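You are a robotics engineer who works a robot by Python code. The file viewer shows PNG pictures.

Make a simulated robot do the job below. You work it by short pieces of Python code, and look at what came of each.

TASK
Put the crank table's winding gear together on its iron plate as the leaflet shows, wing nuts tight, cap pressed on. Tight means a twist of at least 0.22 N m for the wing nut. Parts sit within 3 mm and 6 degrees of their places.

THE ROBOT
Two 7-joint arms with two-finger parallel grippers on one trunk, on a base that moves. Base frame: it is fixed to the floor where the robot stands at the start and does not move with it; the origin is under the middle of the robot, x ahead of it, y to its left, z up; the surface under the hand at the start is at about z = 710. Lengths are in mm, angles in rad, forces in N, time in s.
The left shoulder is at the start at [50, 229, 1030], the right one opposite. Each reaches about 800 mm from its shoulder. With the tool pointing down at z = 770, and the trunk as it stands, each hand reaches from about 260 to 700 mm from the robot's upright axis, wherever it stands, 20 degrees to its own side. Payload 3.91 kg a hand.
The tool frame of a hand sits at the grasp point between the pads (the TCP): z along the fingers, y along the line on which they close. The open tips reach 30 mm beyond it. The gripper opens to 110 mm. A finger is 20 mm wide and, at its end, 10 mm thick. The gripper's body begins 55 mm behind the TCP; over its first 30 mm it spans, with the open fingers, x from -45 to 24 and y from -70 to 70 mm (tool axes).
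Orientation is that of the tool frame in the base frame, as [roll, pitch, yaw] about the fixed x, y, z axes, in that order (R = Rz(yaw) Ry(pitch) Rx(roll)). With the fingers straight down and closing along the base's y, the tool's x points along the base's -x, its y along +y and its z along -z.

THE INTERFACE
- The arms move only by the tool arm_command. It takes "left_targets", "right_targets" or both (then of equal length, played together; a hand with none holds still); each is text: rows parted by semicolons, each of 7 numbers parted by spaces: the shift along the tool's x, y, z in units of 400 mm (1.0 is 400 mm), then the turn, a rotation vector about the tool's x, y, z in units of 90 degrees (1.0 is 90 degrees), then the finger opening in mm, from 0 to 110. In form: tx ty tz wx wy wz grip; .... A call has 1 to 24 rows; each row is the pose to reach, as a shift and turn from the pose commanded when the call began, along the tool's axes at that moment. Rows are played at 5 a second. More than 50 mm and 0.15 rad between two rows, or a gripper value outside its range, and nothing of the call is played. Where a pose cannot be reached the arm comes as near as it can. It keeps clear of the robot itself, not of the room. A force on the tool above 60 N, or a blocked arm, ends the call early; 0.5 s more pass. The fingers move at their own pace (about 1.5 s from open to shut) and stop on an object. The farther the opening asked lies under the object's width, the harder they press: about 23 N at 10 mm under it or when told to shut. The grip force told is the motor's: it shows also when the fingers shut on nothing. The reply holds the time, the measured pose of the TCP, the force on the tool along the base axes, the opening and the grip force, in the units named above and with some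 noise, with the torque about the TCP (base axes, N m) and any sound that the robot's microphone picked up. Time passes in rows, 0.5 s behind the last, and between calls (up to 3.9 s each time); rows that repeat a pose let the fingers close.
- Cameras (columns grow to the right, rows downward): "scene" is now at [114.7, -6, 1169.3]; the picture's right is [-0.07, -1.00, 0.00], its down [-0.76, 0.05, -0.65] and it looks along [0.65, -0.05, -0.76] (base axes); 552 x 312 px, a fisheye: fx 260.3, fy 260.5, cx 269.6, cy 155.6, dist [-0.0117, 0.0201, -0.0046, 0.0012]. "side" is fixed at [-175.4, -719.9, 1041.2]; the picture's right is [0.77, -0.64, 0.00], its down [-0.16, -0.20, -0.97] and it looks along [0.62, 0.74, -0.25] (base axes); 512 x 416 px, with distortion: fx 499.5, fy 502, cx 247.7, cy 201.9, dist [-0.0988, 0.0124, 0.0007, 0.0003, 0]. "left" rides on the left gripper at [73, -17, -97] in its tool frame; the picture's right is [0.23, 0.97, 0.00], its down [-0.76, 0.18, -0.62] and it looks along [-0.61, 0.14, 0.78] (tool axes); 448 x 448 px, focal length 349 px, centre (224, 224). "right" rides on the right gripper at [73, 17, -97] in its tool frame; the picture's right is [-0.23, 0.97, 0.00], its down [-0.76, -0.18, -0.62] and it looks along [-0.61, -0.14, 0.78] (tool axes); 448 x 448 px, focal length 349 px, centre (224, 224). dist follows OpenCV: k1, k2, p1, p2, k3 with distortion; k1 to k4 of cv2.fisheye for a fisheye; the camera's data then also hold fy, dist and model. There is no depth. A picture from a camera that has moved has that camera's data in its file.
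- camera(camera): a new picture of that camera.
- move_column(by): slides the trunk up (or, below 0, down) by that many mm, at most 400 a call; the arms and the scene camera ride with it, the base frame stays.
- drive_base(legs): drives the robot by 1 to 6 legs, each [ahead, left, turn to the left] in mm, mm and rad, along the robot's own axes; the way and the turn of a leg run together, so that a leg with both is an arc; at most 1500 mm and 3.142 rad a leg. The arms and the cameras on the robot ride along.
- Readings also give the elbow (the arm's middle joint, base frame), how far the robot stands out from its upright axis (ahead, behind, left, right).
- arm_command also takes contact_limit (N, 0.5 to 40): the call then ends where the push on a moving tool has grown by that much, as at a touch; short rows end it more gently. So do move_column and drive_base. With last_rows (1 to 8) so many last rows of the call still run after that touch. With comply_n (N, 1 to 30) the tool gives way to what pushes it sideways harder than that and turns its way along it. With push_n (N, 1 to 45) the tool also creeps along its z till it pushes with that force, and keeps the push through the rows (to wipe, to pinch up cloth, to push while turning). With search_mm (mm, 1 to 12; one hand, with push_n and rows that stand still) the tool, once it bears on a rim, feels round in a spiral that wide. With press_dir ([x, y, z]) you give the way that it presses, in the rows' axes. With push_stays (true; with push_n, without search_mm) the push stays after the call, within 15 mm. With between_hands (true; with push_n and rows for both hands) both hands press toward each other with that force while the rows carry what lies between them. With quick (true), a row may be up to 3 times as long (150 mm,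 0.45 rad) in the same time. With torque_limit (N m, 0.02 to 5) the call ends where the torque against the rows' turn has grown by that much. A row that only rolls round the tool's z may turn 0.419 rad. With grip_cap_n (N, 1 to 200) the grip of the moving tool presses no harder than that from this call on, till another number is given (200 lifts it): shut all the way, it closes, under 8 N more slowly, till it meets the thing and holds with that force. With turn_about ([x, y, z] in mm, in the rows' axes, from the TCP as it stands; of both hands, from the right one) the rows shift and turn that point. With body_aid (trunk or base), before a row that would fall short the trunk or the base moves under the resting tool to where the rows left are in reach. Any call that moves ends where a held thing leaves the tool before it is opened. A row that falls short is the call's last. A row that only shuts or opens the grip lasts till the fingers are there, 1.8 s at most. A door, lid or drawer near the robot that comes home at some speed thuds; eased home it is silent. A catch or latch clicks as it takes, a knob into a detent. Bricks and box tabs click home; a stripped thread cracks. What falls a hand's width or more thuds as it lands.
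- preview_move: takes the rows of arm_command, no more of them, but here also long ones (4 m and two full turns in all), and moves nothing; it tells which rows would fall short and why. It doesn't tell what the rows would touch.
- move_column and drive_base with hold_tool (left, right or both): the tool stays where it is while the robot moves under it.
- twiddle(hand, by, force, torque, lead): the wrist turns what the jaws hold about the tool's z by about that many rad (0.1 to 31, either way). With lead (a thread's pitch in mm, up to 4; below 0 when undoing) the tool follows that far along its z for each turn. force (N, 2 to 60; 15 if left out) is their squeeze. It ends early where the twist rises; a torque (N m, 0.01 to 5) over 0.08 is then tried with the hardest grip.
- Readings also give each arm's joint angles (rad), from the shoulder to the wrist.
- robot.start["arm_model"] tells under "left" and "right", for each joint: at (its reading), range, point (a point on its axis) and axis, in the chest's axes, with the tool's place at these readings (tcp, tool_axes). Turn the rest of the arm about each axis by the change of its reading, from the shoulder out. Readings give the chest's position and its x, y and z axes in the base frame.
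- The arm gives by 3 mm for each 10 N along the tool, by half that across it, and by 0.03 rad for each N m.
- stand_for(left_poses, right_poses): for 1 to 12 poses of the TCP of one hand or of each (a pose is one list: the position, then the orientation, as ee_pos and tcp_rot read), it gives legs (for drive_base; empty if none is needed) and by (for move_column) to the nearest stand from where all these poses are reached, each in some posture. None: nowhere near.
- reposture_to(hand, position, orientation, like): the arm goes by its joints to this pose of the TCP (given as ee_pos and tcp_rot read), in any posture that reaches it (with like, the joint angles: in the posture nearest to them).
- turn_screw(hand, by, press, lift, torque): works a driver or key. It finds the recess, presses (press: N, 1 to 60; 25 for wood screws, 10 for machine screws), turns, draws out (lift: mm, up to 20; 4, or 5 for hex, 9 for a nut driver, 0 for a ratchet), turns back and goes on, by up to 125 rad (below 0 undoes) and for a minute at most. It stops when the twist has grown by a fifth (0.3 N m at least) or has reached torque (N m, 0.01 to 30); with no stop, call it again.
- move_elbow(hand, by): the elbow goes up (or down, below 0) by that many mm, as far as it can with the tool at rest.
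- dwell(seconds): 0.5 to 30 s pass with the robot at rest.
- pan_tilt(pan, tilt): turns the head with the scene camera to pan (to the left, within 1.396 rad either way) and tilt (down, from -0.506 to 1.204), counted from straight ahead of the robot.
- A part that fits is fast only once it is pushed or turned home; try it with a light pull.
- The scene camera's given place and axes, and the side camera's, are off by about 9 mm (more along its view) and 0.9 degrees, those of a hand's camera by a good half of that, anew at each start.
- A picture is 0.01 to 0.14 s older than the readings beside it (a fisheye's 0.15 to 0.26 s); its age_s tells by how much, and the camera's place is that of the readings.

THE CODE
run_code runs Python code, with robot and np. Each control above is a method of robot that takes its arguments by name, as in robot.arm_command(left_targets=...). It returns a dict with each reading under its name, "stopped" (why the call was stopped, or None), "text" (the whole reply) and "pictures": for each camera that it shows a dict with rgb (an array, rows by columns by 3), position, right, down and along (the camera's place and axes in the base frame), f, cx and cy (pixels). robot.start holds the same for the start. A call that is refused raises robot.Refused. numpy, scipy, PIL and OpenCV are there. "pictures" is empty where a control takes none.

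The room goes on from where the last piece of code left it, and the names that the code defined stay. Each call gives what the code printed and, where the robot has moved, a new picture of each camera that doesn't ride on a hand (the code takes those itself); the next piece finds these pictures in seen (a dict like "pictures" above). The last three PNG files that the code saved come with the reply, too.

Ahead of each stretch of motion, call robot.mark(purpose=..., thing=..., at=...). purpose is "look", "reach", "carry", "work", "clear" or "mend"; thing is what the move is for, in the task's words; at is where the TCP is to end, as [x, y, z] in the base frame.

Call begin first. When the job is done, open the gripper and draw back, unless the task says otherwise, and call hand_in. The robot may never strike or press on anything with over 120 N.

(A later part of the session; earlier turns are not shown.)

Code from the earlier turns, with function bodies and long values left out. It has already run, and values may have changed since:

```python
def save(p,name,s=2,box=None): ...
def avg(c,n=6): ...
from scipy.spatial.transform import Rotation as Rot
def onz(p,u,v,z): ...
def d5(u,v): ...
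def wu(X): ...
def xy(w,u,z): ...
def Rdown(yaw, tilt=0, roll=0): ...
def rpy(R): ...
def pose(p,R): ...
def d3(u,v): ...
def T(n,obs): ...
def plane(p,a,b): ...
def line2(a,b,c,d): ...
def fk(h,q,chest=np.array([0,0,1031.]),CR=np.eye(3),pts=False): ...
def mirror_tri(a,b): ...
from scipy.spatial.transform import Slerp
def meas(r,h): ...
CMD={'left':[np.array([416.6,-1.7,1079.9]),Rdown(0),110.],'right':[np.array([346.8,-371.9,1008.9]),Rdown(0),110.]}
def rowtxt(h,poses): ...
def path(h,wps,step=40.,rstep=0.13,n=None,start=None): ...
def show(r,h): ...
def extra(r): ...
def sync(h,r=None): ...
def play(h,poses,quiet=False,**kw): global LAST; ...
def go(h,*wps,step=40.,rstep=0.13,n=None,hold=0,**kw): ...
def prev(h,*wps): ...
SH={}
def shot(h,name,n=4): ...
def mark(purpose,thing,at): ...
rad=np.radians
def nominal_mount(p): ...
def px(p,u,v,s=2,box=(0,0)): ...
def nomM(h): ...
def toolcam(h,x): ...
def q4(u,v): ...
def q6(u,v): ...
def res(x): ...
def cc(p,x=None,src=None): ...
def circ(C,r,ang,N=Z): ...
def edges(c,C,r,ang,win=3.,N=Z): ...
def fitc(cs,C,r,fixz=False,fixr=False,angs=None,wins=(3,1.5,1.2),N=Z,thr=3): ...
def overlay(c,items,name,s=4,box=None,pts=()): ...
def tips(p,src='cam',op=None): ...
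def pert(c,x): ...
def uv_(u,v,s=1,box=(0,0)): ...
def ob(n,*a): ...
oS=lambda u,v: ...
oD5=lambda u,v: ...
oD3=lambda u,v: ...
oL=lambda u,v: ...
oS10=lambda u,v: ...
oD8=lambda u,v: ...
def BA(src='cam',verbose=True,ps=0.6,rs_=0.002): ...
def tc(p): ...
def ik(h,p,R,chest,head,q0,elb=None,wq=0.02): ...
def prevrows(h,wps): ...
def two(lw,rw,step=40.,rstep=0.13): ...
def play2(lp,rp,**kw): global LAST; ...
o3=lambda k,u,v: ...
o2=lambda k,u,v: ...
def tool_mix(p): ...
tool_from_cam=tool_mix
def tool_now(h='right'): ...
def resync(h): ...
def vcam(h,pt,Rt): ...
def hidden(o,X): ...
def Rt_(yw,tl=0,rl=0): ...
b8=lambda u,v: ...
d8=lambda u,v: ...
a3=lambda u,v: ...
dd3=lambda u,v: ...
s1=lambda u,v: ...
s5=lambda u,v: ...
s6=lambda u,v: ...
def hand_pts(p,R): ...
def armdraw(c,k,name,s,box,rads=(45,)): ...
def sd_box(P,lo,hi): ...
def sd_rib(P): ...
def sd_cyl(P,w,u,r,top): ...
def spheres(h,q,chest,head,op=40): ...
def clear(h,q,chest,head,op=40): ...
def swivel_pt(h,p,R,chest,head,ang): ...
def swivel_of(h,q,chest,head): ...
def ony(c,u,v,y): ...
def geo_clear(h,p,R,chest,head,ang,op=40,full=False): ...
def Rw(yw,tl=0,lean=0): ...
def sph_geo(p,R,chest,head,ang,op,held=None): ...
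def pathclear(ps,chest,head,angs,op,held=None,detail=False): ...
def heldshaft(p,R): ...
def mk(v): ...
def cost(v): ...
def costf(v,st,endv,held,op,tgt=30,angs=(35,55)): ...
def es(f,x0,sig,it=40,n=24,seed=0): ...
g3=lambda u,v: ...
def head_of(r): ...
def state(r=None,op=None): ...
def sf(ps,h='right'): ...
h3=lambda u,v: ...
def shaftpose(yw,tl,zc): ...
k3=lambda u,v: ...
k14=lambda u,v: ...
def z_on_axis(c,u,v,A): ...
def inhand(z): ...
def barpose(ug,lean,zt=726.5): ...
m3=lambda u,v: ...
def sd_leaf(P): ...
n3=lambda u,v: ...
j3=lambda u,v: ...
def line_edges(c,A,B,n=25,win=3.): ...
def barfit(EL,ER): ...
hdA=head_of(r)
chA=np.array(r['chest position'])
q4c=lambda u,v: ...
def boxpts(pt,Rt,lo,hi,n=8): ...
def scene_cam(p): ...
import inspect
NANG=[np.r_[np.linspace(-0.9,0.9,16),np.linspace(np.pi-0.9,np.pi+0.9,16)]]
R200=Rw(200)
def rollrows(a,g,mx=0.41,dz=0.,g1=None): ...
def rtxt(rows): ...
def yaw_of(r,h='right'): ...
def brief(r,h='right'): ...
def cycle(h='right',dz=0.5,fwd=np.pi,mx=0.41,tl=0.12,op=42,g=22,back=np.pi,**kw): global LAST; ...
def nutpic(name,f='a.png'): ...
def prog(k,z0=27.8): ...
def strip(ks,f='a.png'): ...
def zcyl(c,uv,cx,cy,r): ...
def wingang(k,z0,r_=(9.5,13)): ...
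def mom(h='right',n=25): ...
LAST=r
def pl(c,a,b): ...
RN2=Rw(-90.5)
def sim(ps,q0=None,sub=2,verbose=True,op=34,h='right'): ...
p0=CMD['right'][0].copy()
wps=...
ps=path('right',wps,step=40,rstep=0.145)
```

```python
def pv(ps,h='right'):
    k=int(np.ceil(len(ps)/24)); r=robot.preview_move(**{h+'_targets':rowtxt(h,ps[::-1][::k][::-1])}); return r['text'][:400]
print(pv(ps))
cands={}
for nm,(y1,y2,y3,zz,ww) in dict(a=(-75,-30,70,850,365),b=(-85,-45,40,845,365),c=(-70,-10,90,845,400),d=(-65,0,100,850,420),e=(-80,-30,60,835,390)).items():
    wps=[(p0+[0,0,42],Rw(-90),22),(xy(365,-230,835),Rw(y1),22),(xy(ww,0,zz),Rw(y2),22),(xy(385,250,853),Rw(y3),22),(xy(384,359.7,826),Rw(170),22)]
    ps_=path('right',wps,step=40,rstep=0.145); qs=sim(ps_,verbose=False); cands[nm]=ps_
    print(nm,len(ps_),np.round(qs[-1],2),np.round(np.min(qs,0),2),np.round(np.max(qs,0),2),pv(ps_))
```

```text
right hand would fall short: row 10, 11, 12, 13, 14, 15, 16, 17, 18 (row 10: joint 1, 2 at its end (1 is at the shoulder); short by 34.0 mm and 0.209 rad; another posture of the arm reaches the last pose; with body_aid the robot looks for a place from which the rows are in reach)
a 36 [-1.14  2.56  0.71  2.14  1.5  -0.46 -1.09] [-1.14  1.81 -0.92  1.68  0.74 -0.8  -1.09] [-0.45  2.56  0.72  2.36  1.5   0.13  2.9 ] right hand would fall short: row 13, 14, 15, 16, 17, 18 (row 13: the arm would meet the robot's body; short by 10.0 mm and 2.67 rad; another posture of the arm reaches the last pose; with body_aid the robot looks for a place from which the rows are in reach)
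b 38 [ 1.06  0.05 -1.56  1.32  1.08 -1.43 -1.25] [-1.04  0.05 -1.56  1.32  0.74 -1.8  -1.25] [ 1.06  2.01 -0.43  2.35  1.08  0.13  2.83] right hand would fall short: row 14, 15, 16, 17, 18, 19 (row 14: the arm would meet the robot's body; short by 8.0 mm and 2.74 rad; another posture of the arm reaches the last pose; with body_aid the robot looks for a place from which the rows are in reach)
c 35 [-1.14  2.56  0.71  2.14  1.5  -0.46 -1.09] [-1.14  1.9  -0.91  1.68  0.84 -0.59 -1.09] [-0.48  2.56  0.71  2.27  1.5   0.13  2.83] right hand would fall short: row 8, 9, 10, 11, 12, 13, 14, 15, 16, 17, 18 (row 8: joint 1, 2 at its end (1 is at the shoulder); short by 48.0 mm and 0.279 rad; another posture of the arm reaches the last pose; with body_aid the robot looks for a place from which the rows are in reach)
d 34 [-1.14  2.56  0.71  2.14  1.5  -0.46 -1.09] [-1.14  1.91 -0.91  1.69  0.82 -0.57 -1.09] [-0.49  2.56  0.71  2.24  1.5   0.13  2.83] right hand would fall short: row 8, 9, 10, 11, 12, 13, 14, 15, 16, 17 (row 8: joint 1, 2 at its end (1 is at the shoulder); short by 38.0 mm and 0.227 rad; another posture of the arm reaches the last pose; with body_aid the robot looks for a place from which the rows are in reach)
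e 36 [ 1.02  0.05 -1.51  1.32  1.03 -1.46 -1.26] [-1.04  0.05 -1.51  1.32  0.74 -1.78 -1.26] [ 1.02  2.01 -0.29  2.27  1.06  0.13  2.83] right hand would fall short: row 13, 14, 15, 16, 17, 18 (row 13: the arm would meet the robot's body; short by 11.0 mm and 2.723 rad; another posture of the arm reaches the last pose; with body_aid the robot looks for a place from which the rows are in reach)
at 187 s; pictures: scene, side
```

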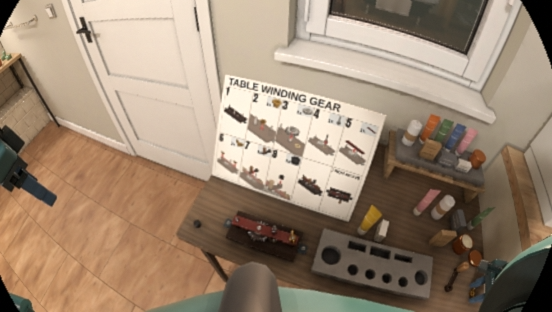

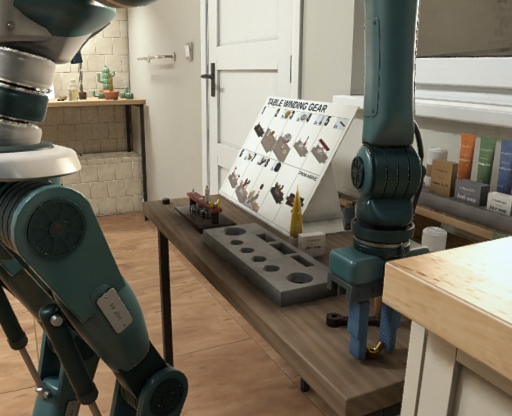

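```python
_=sim(cands['e'])
CRA=Rot.from_euler('z',hdA).as_matrix()
qa=np.array([-0.72,2.01,-0.87,1.85,0.99,0.09,2.65]); qb=np.array([1.1,0.05,-1.62,1.32,1.12,-1.39,-1.35])
for t in np.linspace(0,1,11):
    q=qa+(qb-qa)*t; a,b=fk('right',q,np.array(chA,float),CRA)[:2]; print(round(t,1),np.round(wu(a)),'tilt %.0f'%np.degrees(np.arccos(-b[2,2])),clear('right',q,chA,hdA,34)[0])
```

```text
[ 369. -329.  764.] [-1.04  1.9  -0.6   1.69  1.02  0.1   2.83] dq 0.12 e 0.0 sw 96 (46, 'counter')
[ 369. -328.  793.] [-0.87  1.98 -0.77  1.76  1.06  0.13  2.79] dq 0.18 e 0.0 sw 97 (47, 'counter')
[ 367. -301.  816.] [-0.66  2.01 -0.89  1.9   1.05  0.03  2.71] dq 0.22 e 0.0 sw 91 (70, 'counter')
[ 365. -255.  832.] [-0.46  2.01 -0.93  2.06  0.96 -0.16  2.74] dq 0.20 e 0.0 sw 80 (98, 'buds')
[ 365. -215.  835.] [-0.43  1.98 -0.85  2.15  0.89 -0.31  2.74] dq 0.15 e 0.0 sw 72 (93, 'buds')
[ 368. -176.  835.] [-0.48  1.94 -0.7   2.21  0.88 -0.45  2.65] dq 0.15 e 0.0 sw 64 (91, 'buds')
[ 373. -136.  835.] [-0.57  1.85 -0.48  2.25  0.92 -0.63  2.52] dq 0.22 e 0.0 sw 51 (93, 'buds')
[379. -96. 835.] [-0.54  1.55 -0.29  2.27  0.95 -0.99  2.23] dq 0.35 e 0.0 sw 25 (111, 'yellow')
[385. -58. 835.] [-0.27  1.28 -0.39  2.27  0.89 -1.28  2.01] dq 0.30 e 0.0 sw 1 (88, 'yellow')
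[389. -23. 835.] [-0.09  1.12 -0.5   2.26  0.84 -1.45  1.88] dq 0.18 e 0.0 sw -11 (66, 'yellow')
[390.   8. 835.] [ 0.03  1.01 -0.59  2.24  0.81 -1.54  1.77] dq 0.12 e 0.0 sw -19 (56, 'yellow')
[390.  36. 836.] [ 0.13  0.92 -0.67  2.21  0.78 -1.62  1.66] dq 0.11 e 0.0 sw -26 (58, 'yellow')
[390.  64. 837.] [ 0.22  0.84 -0.75  2.18  0.76 -1.67  1.56] dq 0.10 e 0.0 sw -30 (69, 'yellow')
[390.  91. 839.] [ 0.3   0.76 -0.82  2.14  0.74 -1.72  1.45] dq 0.10 e 0.0 sw -34 (70, 'yellow')
[390. 117. 841.] [ 0.38  0.69 -0.88  2.1   0.74 -1.75  1.35] dq 0.10 e 0.0 sw -37 (73, 'yellow')
[389. 142. 843.] [ 0.45  0.62 -0.93  2.06  0.74 -1.77  1.25] dq 0.10 e 0.0 sw -38 (84, 'yellow')
[388. 165. 846.] [ 0.51  0.56 -0.98  2.01  0.74 -1.78  1.14] dq 0.11 e 0.0 sw -39 (101, 'yellow')
[387. 187. 848.] [ 0.56  0.51 -1.03  1.96  0.75 -1.78  1.03] dq 0.11 e 0.0 sw -39 (122, 'yellow')
[386. 207. 850.] [ 0.61  0.46 -1.07  1.92  0.77 -1.78  0.92] dq 0.11 e 0.0 sw -39 (130, 'leaf')
[386. 225. 852.] [ 0.66  0.41 -1.11  1.87  0.78 -1.77  0.8 ] dq 0.12 e 0.0 sw -39 (130, 'leaf')
[385. 240. 853.] [ 0.7   0.38 -1.14  1.83  0.8  -1.76  0.68] dq 0.12 e 0.0 sw -38 (129, 'rib')
[385. 253. 853.] [ 0.74  0.35 -1.18  1.79  0.82 -1.75  0.55] dq 0.12 e 0.0 sw -37 (128, 'rib')
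[385. 265. 853.] [ 0.77  0.32 -1.21  1.75  0.83 -1.73  0.42] dq 0.13 e 0.0 sw -36 (128, 'rib')
[385. 277. 852.] [ 0.8   0.29 -1.24  1.7   0.85 -1.71  0.29] dq 0.13 e 0.0 sw -35 (127, 'rib')
[384. 289. 851.] [ 0.83  0.26 -1.27  1.66  0.87 -1.69  0.16] dq 0.13 e 0.0 sw -34 (127, 'rib')
[384. 300. 850.] [ 0.86  0.23 -1.3   1.62  0.89 -1.67  0.03] dq 0.13 e 0.0 sw -32 (127, 'rib')
[384. 310. 849.] [ 0.89  0.2  -1.32  1.58  0.9  -1.64 -0.11] dq 0.14 e 0.0 sw -31 (126, 'rib')
[384. 320. 847.] [ 0.91  0.17 -1.35  1.53  0.92 -1.62 -0.24] dq 0.14 e 0.0 sw -30 (126, 'rib')
[384. 329. 845.] [ 0.93  0.15 -1.37  1.49  0.94 -1.6  -0.38] dq 0.14 e 0.0 sw -29 (125, 'rib')
[384. 338. 843.] [ 0.95  0.12 -1.4   1.45  0.95 -1.57 -0.52] dq 0.14 e 0.0 sw -27 (126, 'rib')
[384. 345. 840.] [ 0.97  0.1  -1.42  1.42  0.97 -1.55 -0.66] dq 0.14 e 0.0 sw -26 (126, 'rib')
[384. 351. 837.] [ 0.99  0.08 -1.44  1.39  0.99 -1.53 -0.81] dq 0.14 e 0.0 sw -25 (126, 'rib')
[384. 355. 834.] [ 1.    0.07 -1.46  1.36  1.   -1.51 -0.95] dq 0.14 e 0.0 sw -23 (127, 'rib')
[384. 358. 831.] [ 1.01  0.06 -1.49  1.34  1.02 -1.49 -1.09] dq 0.14 e 0.0 sw -22 (127, 'rib')
[384. 360. 828.] [ 1.02  0.05 -1.51  1.32  1.03 -1.47 -1.21] dq 0.12 e 0.0 sw -21 (121, 'rib')
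[384. 360. 826.] [ 1.02  0.05 -1.51  1.32  1.03 -1.46 -1.26] dq 0.06 e 0.0 sw -21 (118, 'rib')
0.0 [ 371. -313.  812.] tilt 1 (52, 'counter', 0)
0.1 [ 358. -312.  775.] tilt 2 (44, 'counter', 1)
0.2 [ 347. -283.  729.] tilt 2 (65, 'counter', 1)
0.3 [ 341. -226.  685.] tilt 5 (76, 'buds', 9)
0.4 [ 343. -146.  651.] tilt 9 (89, 'buds', 5)
0.5 [352. -52. 634.] tilt 14 (81, 'buds', 1)
0.6 [365.  48. 640.] tilt 17 (17, 'yellow', 1)
0.7 [376. 144. 666.] tilt 18 (30, 'yellow', 42)
0.8 [384. 231. 709.] tilt 15 (55, 'rib', 10)
0.9 [386. 303. 764.] tilt 9 (84, 'rib', 20)
1.0 [383. 361. 826.] tilt 0 (117, 'rib', 20)
at 187 s; pictures: none, as the robot has not moved
```

```python
def rowtxt(h,poses):
    p0,R0,_=CMD[h]; out=[]; wl=np.zeros(3)
    for p,R,g in poses:
        t=R0.T@(np.array(p)-p0)/400; w=Rot.from_matrix(R0.T@R).as_rotvec(); n=np.linalg.norm(w)
        if n>1e-6:
            w2=w*(1-2*np.pi/n)
            if np.linalg.norm(w2-wl)<np.linalg.norm(w-wl): w=w2
        wl=w
        out.append(' '.join('%.6f'%x for x in list(t)+list(w/(np.pi/2)))+' %.2f'%g)
    return '; '.join(out)
for nm in 'be': print(nm,pv(cands[nm]))
for nm,(y1,y2,y3,zz,ww,ua) in dict(f=(-90,-40,85,835,390,-50),g=(-88,-45,95,832,390,-70),h=(-90,-35,100,832,388,-50)).items():
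    wps=[(p0+[0,0,42],Rw(-90.5),22),(xy(366,-230,830),Rw(y1),22),(xy(ww,ua,zz),Rw(y2),22),(xy(385,250,853),Rw(y3),22),(xy(384,359.7,826),Rw(170),22)]
    ps_=path('right',wps,step=40,rstep=0.145); qs=sim(ps_,verbose=False); cands[nm]=ps_
    print(nm,len(ps_),np.round(qs[-1],2),np.round(np.min(qs,0),2),np.round(np.max(qs,0),2),np.abs(np.diff(qs,axis=0)).max().round(2),pv(ps_))
```

```text
b every row is in reach
e every row is in reach
f 38 [ 1.01  0.05 -1.49  1.32  1.01 -1.47 -1.27] [-1.04  0.05 -1.49  1.32  0.77 -1.76 -1.27] [ 1.01  2.   -0.3   2.26  1.08  0.13  2.86] 0.26 every row is in reach
g 37 [ 1.    0.05 -1.48  1.32  1.   -1.48 -1.28] [-1.04  0.05 -1.48  1.32  0.77 -1.75 -1.28] [ 1.    2.   -0.3   2.25  1.07  0.13  2.83] 0.29 every row is in reach
h 38 [ 0.99  0.05 -1.47  1.32  0.99 -1.49 -1.28] [-1.04  0.05 -1.47  1.32  0.77 -1.75 -1.28] [ 0.99  2.   -0.31  2.25  1.08  0.13  2.86] 0.24 every row is in reach
at 187 s; pictures: scene, side
```

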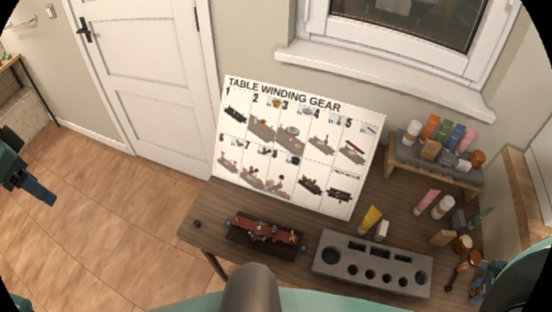

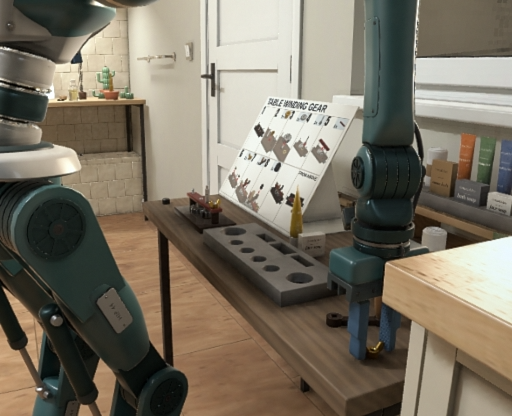

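```python
src=inspect.getsource(path).replace('def path(h,wps,step=40.,rstep=0.13,n=None,start=None)','def pathq(h,wps,step=40.,rstep=0.28,n=None,start=None,mxd=62,mxr=0.33)').replace('<49','<mxd').replace('<0.147','<mxr')
exec(src)
wps=[(p0+[0,0,42],Rw(-90.5),22),(xy(366,-230,830),Rw(-89),22),(xy(388,-50,836),Rw(-42),22),(xy(385,240,854),Rw(112),22),(xy(384,359.7,826),Rw(200),22)]
ps=pathq('right',wps,step=45,rstep=0.27,n=24); print(len(ps))
qs=sim(ps); print(pv(ps))
```

```text
24
[ 369. -329.  767.] [-1.02  1.91 -0.62  1.69  1.03  0.1   2.82] dq 0.14 e 0.0 sw 96 (46, 'counter')
[ 369. -325.  797.] [-0.84  1.99 -0.79  1.78  1.07  0.12  2.79] dq 0.18 e 0.0 sw 97 (50, 'counter')
[ 367. -283.  819.] [-0.56  2.   -0.91  1.96  1.04 -0.06  2.78] dq 0.28 e 0.0 sw 86 (92, 'counter')
[ 366. -230.  830.] [-0.4   1.97 -0.9   2.11  0.94 -0.28  2.87] dq 0.22 e 0.0 sw 74 (92, 'buds')
[ 370. -184.  832.] [-0.45  1.93 -0.73  2.19  0.9  -0.44  2.76] dq 0.17 e 0.0 sw 64 (88, 'buds')
[ 377. -135.  834.] [-0.56  1.82 -0.47  2.24  0.94 -0.65  2.56] dq 0.26 e 0.0 sw 49 (89, 'buds')
[384. -89. 835.] [-0.44  1.48 -0.33  2.26  0.95 -1.07  2.2 ] dq 0.41 e 0.0 sw 18 (103, 'yellow')
[388. -48. 836.] [-0.19  1.24 -0.45  2.26  0.89 -1.33  1.96] dq 0.26 e 0.0 sw -1 (83, 'yellow')
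[389. -12. 838.] [-0.02  1.11 -0.57  2.26  0.85 -1.47  1.72] dq 0.24 e 0.0 sw -13 (63, 'yellow')
[390.  22. 840.] [ 0.12  1.   -0.68  2.24  0.81 -1.57  1.49] dq 0.23 e 0.0 sw -21 (62, 'yellow')
[390.  55. 843.] [ 0.25  0.9  -0.78  2.21  0.8  -1.64  1.27] dq 0.22 e 0.0 sw -26 (63, 'yellow')
[389.  86. 845.] [ 0.36  0.82 -0.87  2.17  0.79 -1.68  1.05] dq 0.22 e 0.0 sw -30 (61, 'yellow')
[388. 116. 847.] [ 0.45  0.74 -0.96  2.12  0.79 -1.71  0.83] dq 0.22 e 0.0 sw -32 (72, 'yellow')
[388. 144. 850.] [ 0.54  0.67 -1.04  2.07  0.81 -1.73  0.61] dq 0.22 e 0.0 sw -33 (91, 'yellow')
[387. 171. 852.] [ 0.63  0.6  -1.11  2.01  0.83 -1.73  0.38] dq 0.23 e 0.0 sw -33 (114, 'yellow')
[386. 198. 853.] [ 0.7   0.53 -1.18  1.95  0.85 -1.72  0.15] dq 0.23 e 0.0 sw -32 (127, 'leaf')
[385. 223. 854.] [ 0.77  0.46 -1.24  1.88  0.88 -1.7  -0.09] dq 0.24 e 0.0 sw -31 (128, 'leaf')
[385. 248. 854.] [ 0.83  0.4  -1.29  1.8   0.9  -1.67 -0.34] dq 0.25 e 0.0 sw -29 (129, 'rib')
[385. 271. 852.] [ 0.89  0.33 -1.35  1.72  0.93 -1.64 -0.6 ] dq 0.26 e 0.0 sw -28 (130, 'rib')
[385. 294. 848.] [ 0.94  0.27 -1.4   1.64  0.96 -1.59 -0.86] dq 0.27 e 0.0 sw -26 (132, 'rib')
[384. 315. 842.] [ 0.98  0.2  -1.44  1.54  0.99 -1.55 -1.14] dq 0.27 e 0.0 sw -24 (129, 'rib')
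[384. 336. 835.] [ 1.01  0.14 -1.49  1.44  1.02 -1.5  -1.42] dq 0.28 e 0.0 sw -22 (119, 'rib')
[384. 352. 829.] [ 1.03  0.08 -1.52  1.36  1.04 -1.46 -1.66] dq 0.24 e 0.0 sw -20 (114, 'rib')
[384. 360. 826.] [ 1.04  0.05 -1.54  1.32  1.05 -1.45 -1.78] dq 0.12 e 0.0 sw -19 (113, 'rib')
every row is in reach
at 187 s; pictures: scene, side
```

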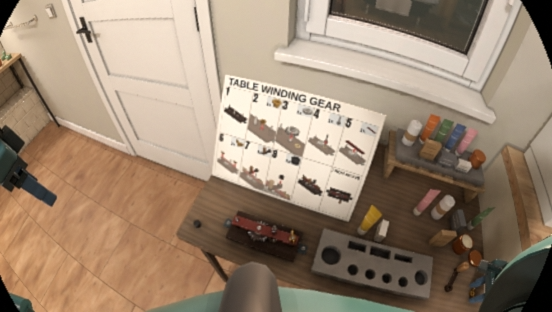

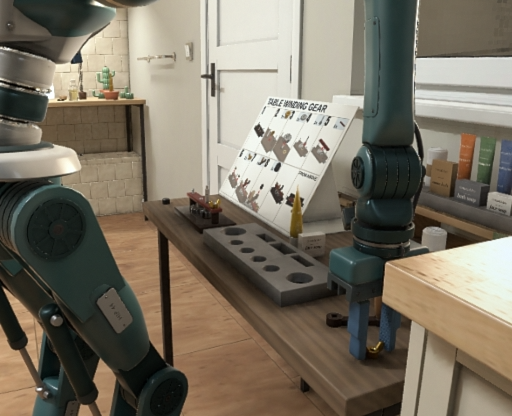

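```python
best=[]
for ww,zz,y2 in [(400,825,-55),(410,822,-55),(410,822,-65),(420,820,-60),(400,815,-60)]:
    wps=[(p0+[0,0,42],Rw(-90.5),22),(xy(372+(ww-400)*.3,-235,zz-6),Rw(-90),22),(xy(ww,-70,zz),Rw(y2),22),(xy(385,240,854),Rw(110),22),(xy(384,359.7,826),Rw(200),22)]
    ps_=pathq('right',wps,step=38,rstep=0.28,n=24); qs=sim(ps_,verbose=False)
    cl=min(clear('right',q,chA,hdA,34)[0] for q in qs[3:])
    print(ww,zz,y2,len(ps_),np.round(qs[-1],2),np.abs(np.diff(qs,axis=0)).max().round(2),np.round(np.min(qs,0)[0],2),cl); best.append(ps_)
```

```text
400 825 -55 24 [ 1.04  0.05 -1.54  1.32  1.05 -1.45 -1.78] 0.38 -1.03 (52, 'yellow', 32)
410 822 -55 24 [-1.14  2.56  0.71  2.14  1.5  -0.46 -1.61] 0.44 -1.14 (43, 'yellow', 24)
410 822 -65 24 [ 1.05  0.05 -1.55  1.32  1.07 -1.44 -1.77] 0.38 -1.03 (42, 'yellow', 32)
420 820 -60 24 [-1.14  2.56  0.71  2.14  1.5  -0.46 -1.61] 0.41 -1.14 (35, 'yellow', 32)
400 815 -60 24 [ 1.05  0.05 -1.55  1.32  1.07 -1.44 -1.78] 0.33 -1.02 (44, 'yellow', 8)
at 187 s; pictures: none, as the robot has not moved
```

```python
best={}
for ww,zz,y2 in [(370,825,-55),(350,825,-55),(370,812,-55),(350,812,-55),(350,812,-65),(335,815,-55)]:
    wps=[(p0+[0,0,42],Rw(-90.5),22),(xy(360+(ww-360)*.5,-235,zz-4),Rw(-90),22),(xy(ww,-70,zz),Rw(y2),22),(xy(378,240,854),Rw(110),22),(xy(384,359.7,826),Rw(200),22)]
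    ps_=pathq('right',wps,step=38,rstep=0.28,n=24); qs=sim(ps_,verbose=False)
    cl=min(clear('right',q,chA,hdA,34)[0] for q in qs[3:])
    print(ww,zz,y2,len(ps_),np.round(qs[-1],2),np.abs(np.diff(qs,axis=0))[:,:6].max().round(2),np.round(np.min(qs[4:],0),2),np.round(np.max(qs,0),2),cl,min(round(swivel_of('right',q,chA,hdA)) for q in qs),pv(ps_)[:200]); best[ww,zz,y2]=ps_
```

```text
370 825 -55 24 [ 1.05  0.05 -1.55  1.32  1.07 -1.43 -1.77] 0.28 [-0.47  0.05 -1.55  1.32  0.77 -1.72 -1.77] [ 1.05  1.98 -0.48  2.29  1.07  0.13  2.86] (64, 'yellow', 8) -33 every row is in reach
350 825 -55 24 [ 1.07  0.05 -1.57  1.32  1.09 -1.42 -1.77] 0.28 [-0.35  0.05 -1.57  1.32  0.76 -1.7  -1.77] [ 1.07  1.98 -0.6   2.34  1.09  0.13  2.89] (76, 'yellow', 8) -31 every row is in reach
370 812 -55 24 [ 1.05  0.05 -1.56  1.32  1.07 -1.43 -1.77] 0.25 [-0.49  0.05 -1.56  1.32  0.75 -1.71 -1.77] [ 1.05  1.97 -0.5   2.25  1.07  0.13  2.88] (54, 'yellow', 8) -32 every row is in reach
350 812 -55 24 [ 1.07  0.05 -1.57  1.32  1.09 -1.42 -1.77] 0.28 [-0.38  0.05 -1.57  1.32  0.73 -1.69 -1.77] [ 1.07  1.97 -0.61  2.3   1.09  0.13  2.91] (68, 'yellow', 8) -31 every row is in reach
350 812 -65 24 [ 1.08  0.05 -1.59  1.32  1.1  -1.41 -1.76] 0.29 [-0.37  0.05 -1.59  1.32  0.74 -1.68 -1.76] [ 1.08  1.97 -0.61  2.3   1.1   0.12  2.92] (66, 'yellow', 8) -30 every row is in reach
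335 815 -55 24 [ 1.08  0.05 -1.59  1.32  1.1  -1.41 -1.76] 0.3 [-0.31  0.05 -1.59  1.32  0.71 -1.68 -1.76] [ 1.08  1.97 -0.61  2.35  1.1   0.13  2.93] (80, 'yellow', 0) -30 every row is in reach
at 187 s; pictures: scene, side
```

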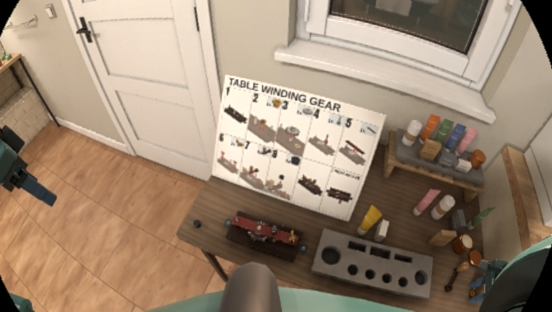

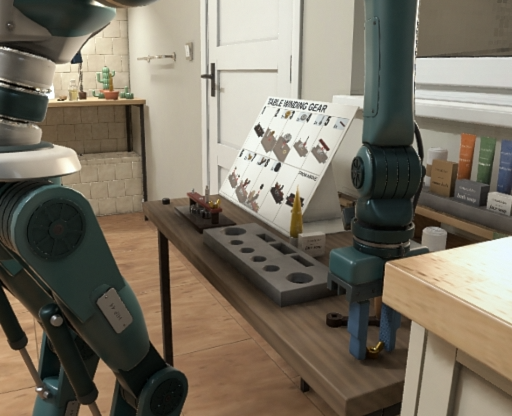

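```python
wps=[(p0+[0,0,42],Rw(-90.5),22),(xy(361,-235,821),Rw(-88),22),(xy(360,-70,826),Rw(-55),22),(xy(378,240,854),Rw(110),22),(xy(383.6,359.9,826),Rw(200),22)]
ps=pathq('right',wps,step=38,rstep=0.28,n=24); qs=sim(ps,verbose=False); print(len(ps),np.round(qs[-1],2),[tuple(np.round(wu(p_[0])[1:])) for p_ in ps[12:]])
assert abs(qs[-1][0]-1.06)<0.1 and len(ps)==24
mark('carry','wing nut',xy(384,359.7,798))
r=play('right',ps,quick=True); state()
p=shot('right','r53',6); save(p,'a.png',2)
overlay(cc('r53'),[np.r_[xy(384,359.7,768.5),1.8]],'b.png',14,(190,115,250,175))
```

```text
24 [ 1.06  0.05 -1.56  1.32  1.08 -1.43 -1.77] [(np.float64(92.0), np.float64(841.0)), (np.float64(124.0), np.float64(845.0)), (np.float64(155.0), np.float64(849.0)), (np.float64(185.0), np.float64(851.0)), (np.float64(214.0), np.float64(853.0)), (np.float64(240.0), np.float64(854.0)), (np.float64(266.0), np.float64(853.0)), (np.float64(290.0), np.float64(849.0)), (np.float64(313.0), np.float64(843.0)), (np.float64(335.0), np.float64(836.0)), (np.float64(352.0), np.float64(829.0)), (np.float64(360.0), np.float64(826.0))]
t 192.0 stopped None | pos [460.3 252.  827.4] wu [382.54 359.22 827.4 ] err [-1.19 -0.39  1.4 ] rot err [-2.9  2.7  3. ] | F [-0.4, -0.7, -0.3] M [-0.04, 0.0, -0.02] open 33.7 grip 23.0 | q [1.065, 0.056, -1.571, 1.328, 1.086, -1.429, -1.763] elbow wu [ 411.89   62.42 1069.1 ] chest [59.5, 130.4, 1217.9]
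   >> right joints allow a turn about the tool's z of: [4.887, -1.222]
   >> stops so far: 3
   axis [  24.96  141.14 1217.9 ] phi 24.2 swivel -17 clear [(115, 'rib', 20), (119, 'leaf', 20), (175, 'yellow', 52)]
at 192 s; pictures: scene, side, a.png, b.png
```

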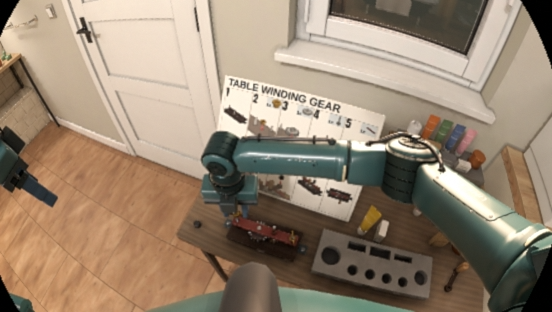

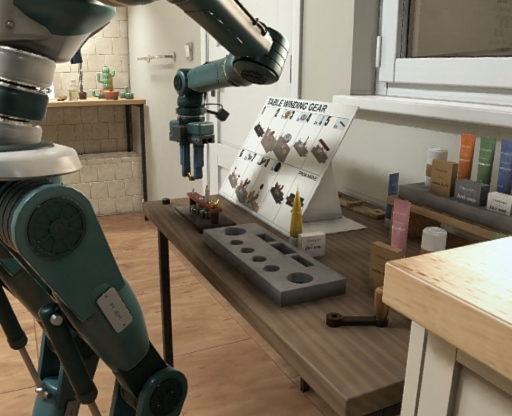

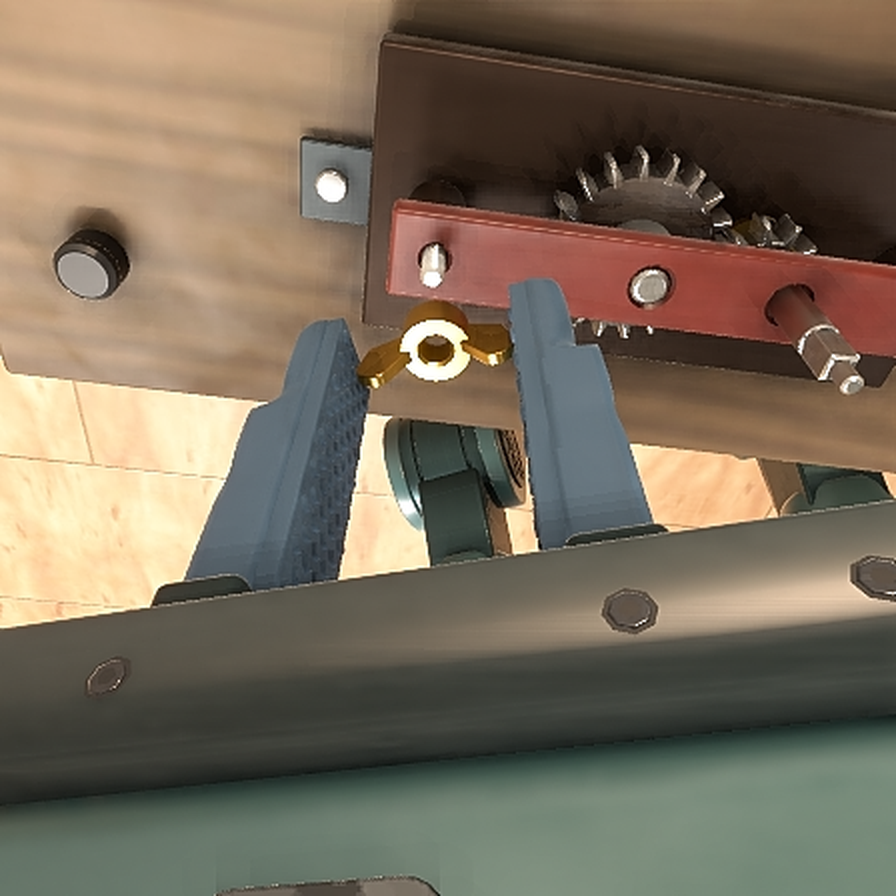

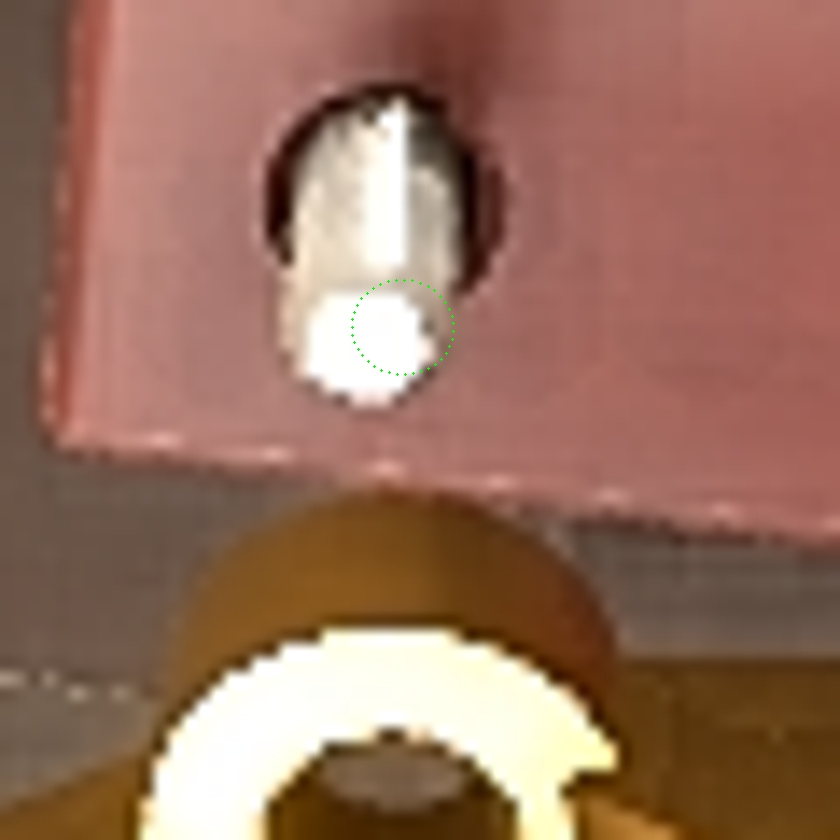

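```python
c=cc('r53'); ct=tc('r53'); pt,Rt=tool_mix(SH['r53'])
x,e=fitc([ct],[-0.5,0,27],7.5,fixr=True,wins=(2,1.2,1.0),angs=NANG); print('nut tool frame, by size',x,e)
x1,e=fitc([ct],[-0.5,0,27.4],7.5,fixz=True,wins=(2,1.2,1.0),angs=NANG); print('nut z=27.4',x1,e)
st_=onz(c,*uv_(367,343,14,(190,115)),768.5); print('stud',wu(st_),'tool',wu(pt),wu(tool_from_cam(SH['r53'])[0]),'cmd',wu(CMD['right'][0]))
nutw=tool_from_cam(SH['r53'])[0]+Rw(200)@np.array([x1[0],x1[1],0]); print('nut axis',wu(nutw),'shift',wu(st_)-wu(nutw))
print('tilt offset at nut',wu(Rt@[0,0,36])-wu(np.zeros(3)))
```

```text
nut tool frame, by size [-0.19  0.17 26.22  7.5 ] 0.011619510366425823
nut z=27.4 [-0.87 -0.02 27.4   7.57] 0.0016951537253712412
stud [383.25 360.89 768.5 ] tool [382.39 359.58 827.11] [382.39 359.58 827.11] cmd [383.6 359.9 826. ]
nut axis [381.57 359.29 827.11] shift [  1.68   1.6  -58.61]
tilt offset at nut [ -0.04  -0.1  -36.  ]
at 192 s; pictures: none, as the robot has not moved
```

```python
p1=xy(384.8,361.3,826)
ps=[(p1+[0,0,z_-826],R200,22) for z_ in (821,815,810,807,805,803.5,802,800.5,799,797.5,796,794.5,793)]
r=play('right',ps,contact_limit=3)
nutpic('r54','a.png')
s=avg('side',6); save(s,'c.png',10,(165,160,235,220))
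```

```text
t 194.8 stopped stopped in row 12 (right hand): the force on the tool changed by as much as was asked; the commanded pose now lies on the row's line, as far along as the tool got | pos [463.5 253.7 798.5] wu [385.22 361.67 798.5 ] err [0.49 0.25 5.5 ] rot err [-2.9  2.7  1. ] | F [0.5, 0.8, 0.7] M [0.02, -0.03, 0.0] open 33.7 grip 22.9 | q [1.025, 0.031, -1.59, 1.243, 1.059, -1.374, -1.799] elbow wu [ 401.63   71.75 1057.3 ] chest [59.5, 130.3, 1217.9]
   >> right joints allow a turn about the tool's z of: [4.887, -1.222]
   >> stops so far: 3
   >> stopped in row 12 (right hand): the force on the tool changed by as much as was asked; the commanded pose now lies on the row's line, as far along as the tool got
nut tool frame, by size [ 0.26  0.23 26.1   7.5 ] 0.051
at 195 s; pictures: scene, side, a.png, c.png
```

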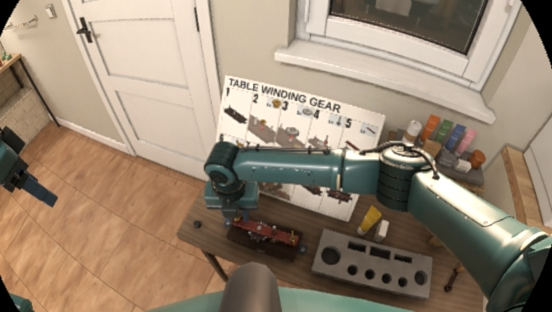

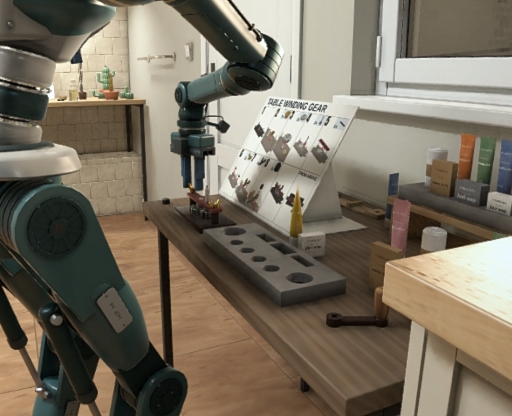

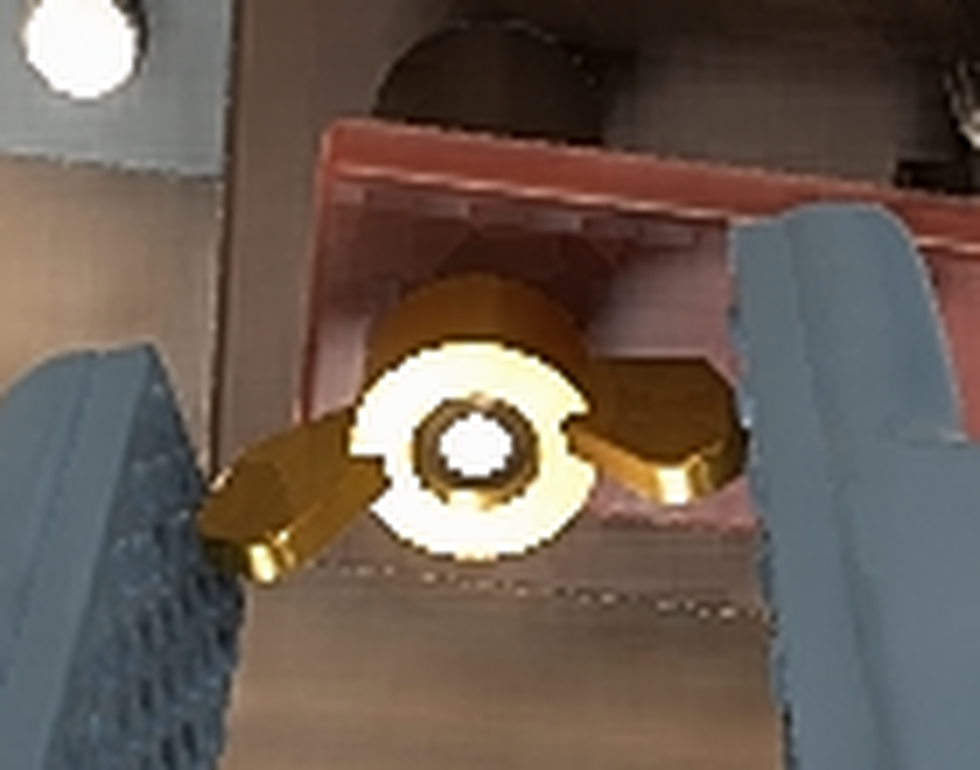

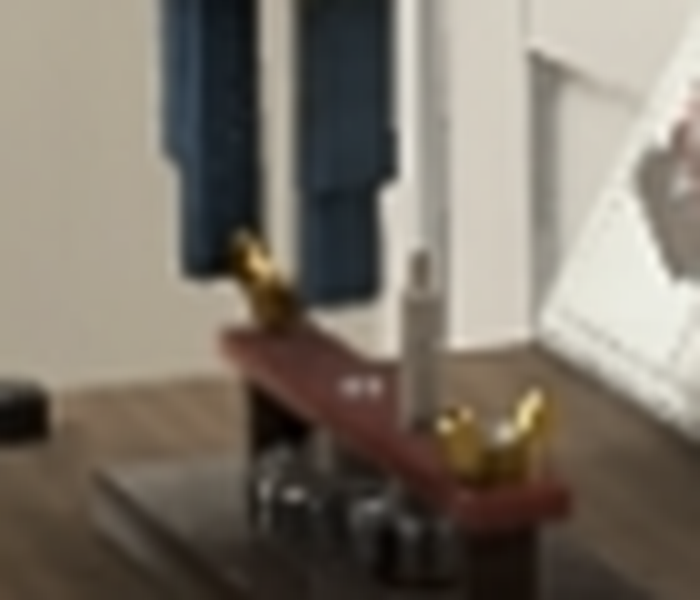

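```python
rows=rollrows(rad(210),22,0.33)
txt='%.6f 0 0 0 0 0.05 22; '%(-0.6/400)+'; '.join('%.6f 0 0 0 0 %.6f 22'%(-0.6/400,a/(np.pi/2)) for _,a,_ in rows)
t_=robot.preview_move(right_targets=txt)['text']; print(t_[:300])
assert 'every row is in reach' in t_
mark('work','wing nut',xy(384,361,793))
r=robot.arm_command(right_targets=txt,push_n=3,torque_limit=0.25); LAST=r; brief(r); state()
nutpic('r55','a.png')
```

```text
every row is in reach
t 197.9 wu [383.45 360.9  797.7 ] yaw -9.9 tilt [-2.5 -0.6] F [-0.1, 0.5, 2.4] M [0.0, 0.04, 0.04] open 33.7 23.3 q7 1.503 | None
   axis [  24.76  141.09 1217.9 ] phi 24.2 swivel -66 clear [(115, 'rib', 32), (119, 'leaf', 32), (146, 'yellow', 52)]
nut tool frame, by size [-0.65  0.04 27.73  7.5 ] 0.027
at 198 s; pictures: scene, side, a.png
```

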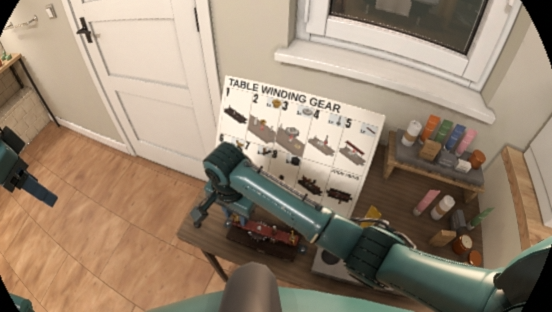

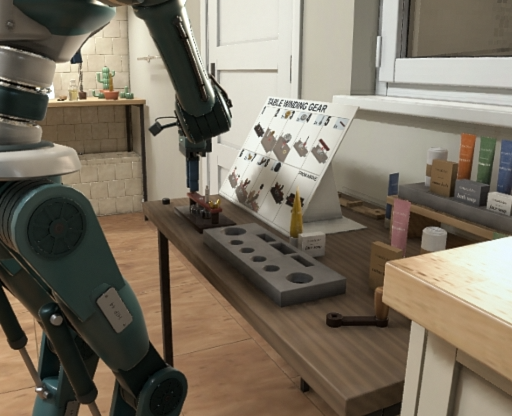

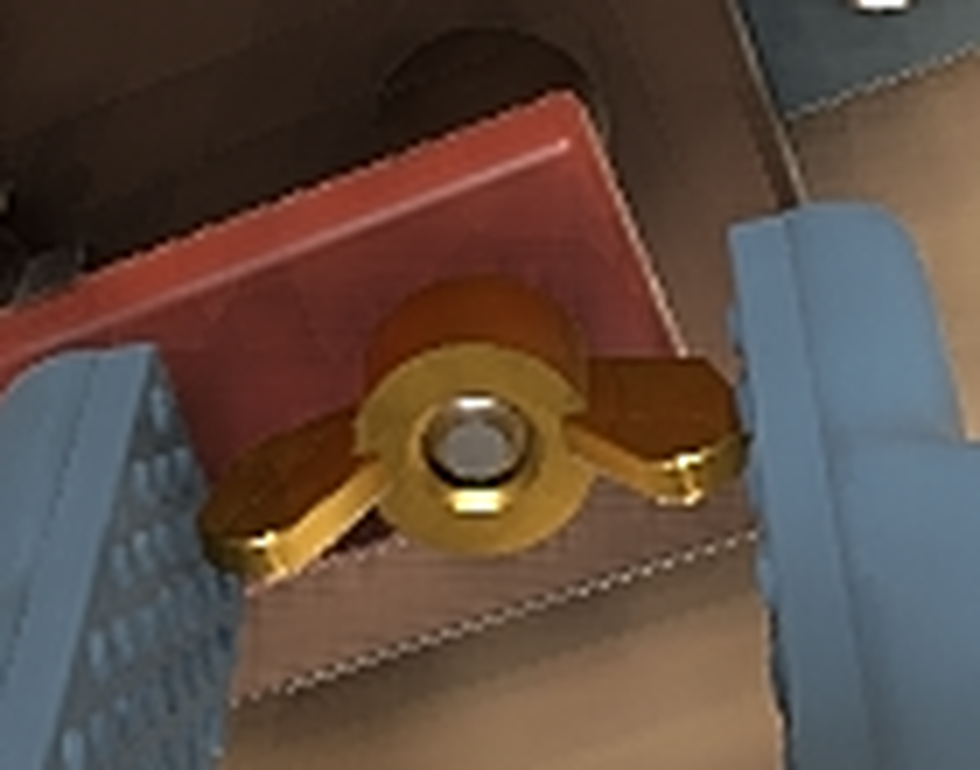

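```python
ks=['r55']
for i in range(3):
    r=cycle(dz=(-0.1 if i==0 else 0.55))
    ks.append('r%d'%(56+i)); x=nutpic(ks[-1],None)
    if r['stopped'] or abs(r['right_opening']-33.6)>1.0: break
state(); strip(ks); strip(['r37','r38','r39','r40'],'b.png')
```

```text
t 203.7 wu [384.28 360.91 797.1 ] yaw -10.0 tilt [-4.7 -0.7] F [0.7, 1.3, -0.5] M [0.05, -0.02, -0.03] open 33.7 22.9 q7 1.51 | None
nut tool frame, by size [-0.15  0.04 26.7   7.5 ] 0.025
t 209.0 wu [384.48 359.31 796.5 ] yaw -10.5 tilt [ 3.4 -2.2] F [3.9, 1.4, 0.0] M [0.02, -0.07, 0.02] open 33.7 23.0 q7 1.525 | None
nut tool frame, by size [-0.15 -0.02 28.72  7.5 ] 0.003
t 214.2 wu [384.6  359.24 796.  ] yaw -10.2 tilt [2.  1.9] F [2.1, 0.3, -0.3] M [0.09, -0.03, 0.04] open 33.7 23.3 q7 1.525 | None
nut tool frame, by size [-0.01 -0.04 28.67  7.5 ] 0.006
   axis [  25.15  141.19 1218.1 ] phi 24.2 swivel -64 clear [(113, 'rib', 32), (118, 'leaf', 32), (144, 'yellow', 52)]
at 214 s; pictures: scene, side, a.png, b.png
```

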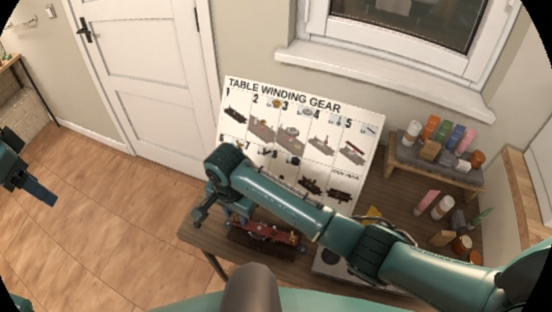

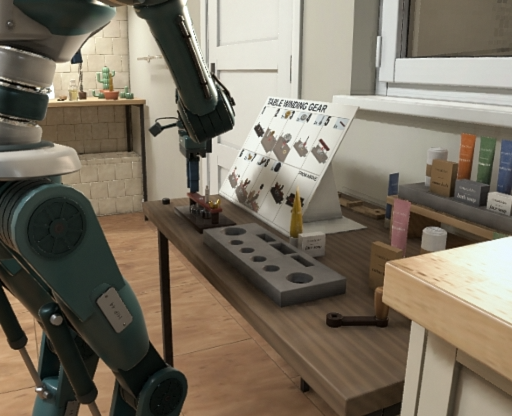

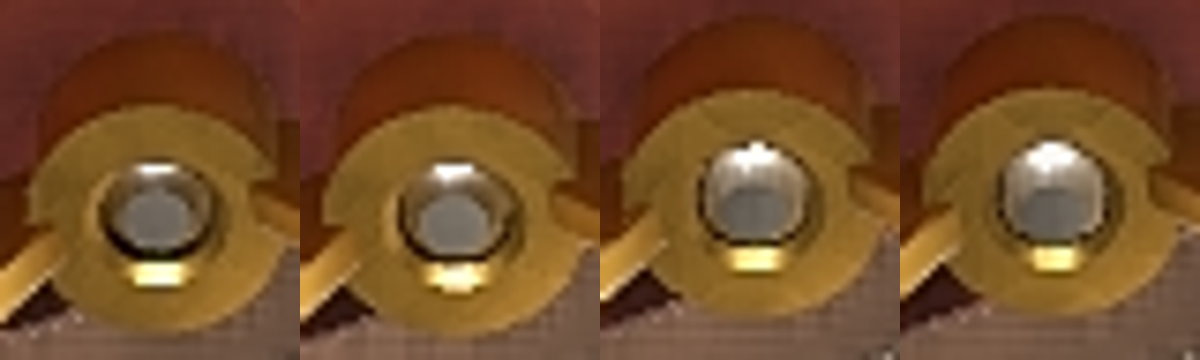

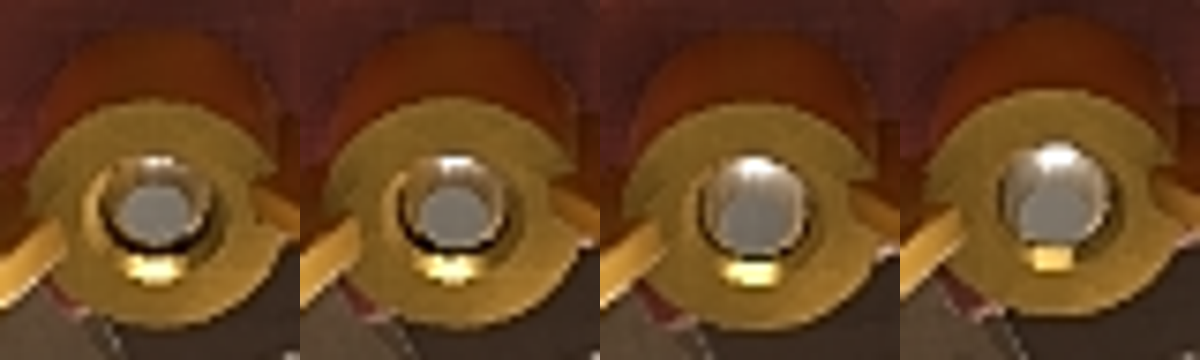

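```python
ks=['r58']
for i in range(3):
    r=cycle(dz=(1.0 if i==0 else 0.6))
    ks.append('r%d'%(59+i)); x=nutpic(ks[-1],None)
    if r['stopped'] or abs(r['right_opening']-33.6)>0.8: break
state(); strip(ks); strip(['r40','r41','r42','r43'],'b.png'); save(SH[ks[-1]],'c.png',7,(150,110,290,220))
```

```text
t 219.5 wu [384.85 361.89 795.1 ] yaw -10.5 tilt [ 2.  -2.7] F [2.7, 0.3, 0.6] M [0.04, -0.03, 0.02] open 33.7 22.7 q7 1.52 | None
nut tool frame, by size [ 0.58 -0.02 27.76  7.5 ] 0.019
t 225.5 wu [385.26 362.3  793.8 ] yaw -10.0 tilt [-3.4  2.2] F [0.6, -0.1, -1.1] M [0.02, -0.02, -0.04] open 33.7 23.4 q7 1.525 | None
nut tool frame, by size [-0.07  0.01 27.27  7.5 ] 0.007
t 230.8 wu [384.13 361.08 794.4 ] yaw -10.3 tilt [ 2.5 -1.8] F [1.7, 1.3, 0.3] M [0.05, -0.03, 0.06] open 33.7 22.8 q7 1.534 | None
nut tool frame, by size [ 0.5 -0.  27.   7.5] 0.019
   axis [  25.1   141.39 1217.7 ] phi 24.2 swivel -63 clear [(112, 'rib', 32), (116, 'leaf', 32), (142, 'yellow', 52)]
at 231 s; pictures: scene, side, a.png, b.png, c.png
```

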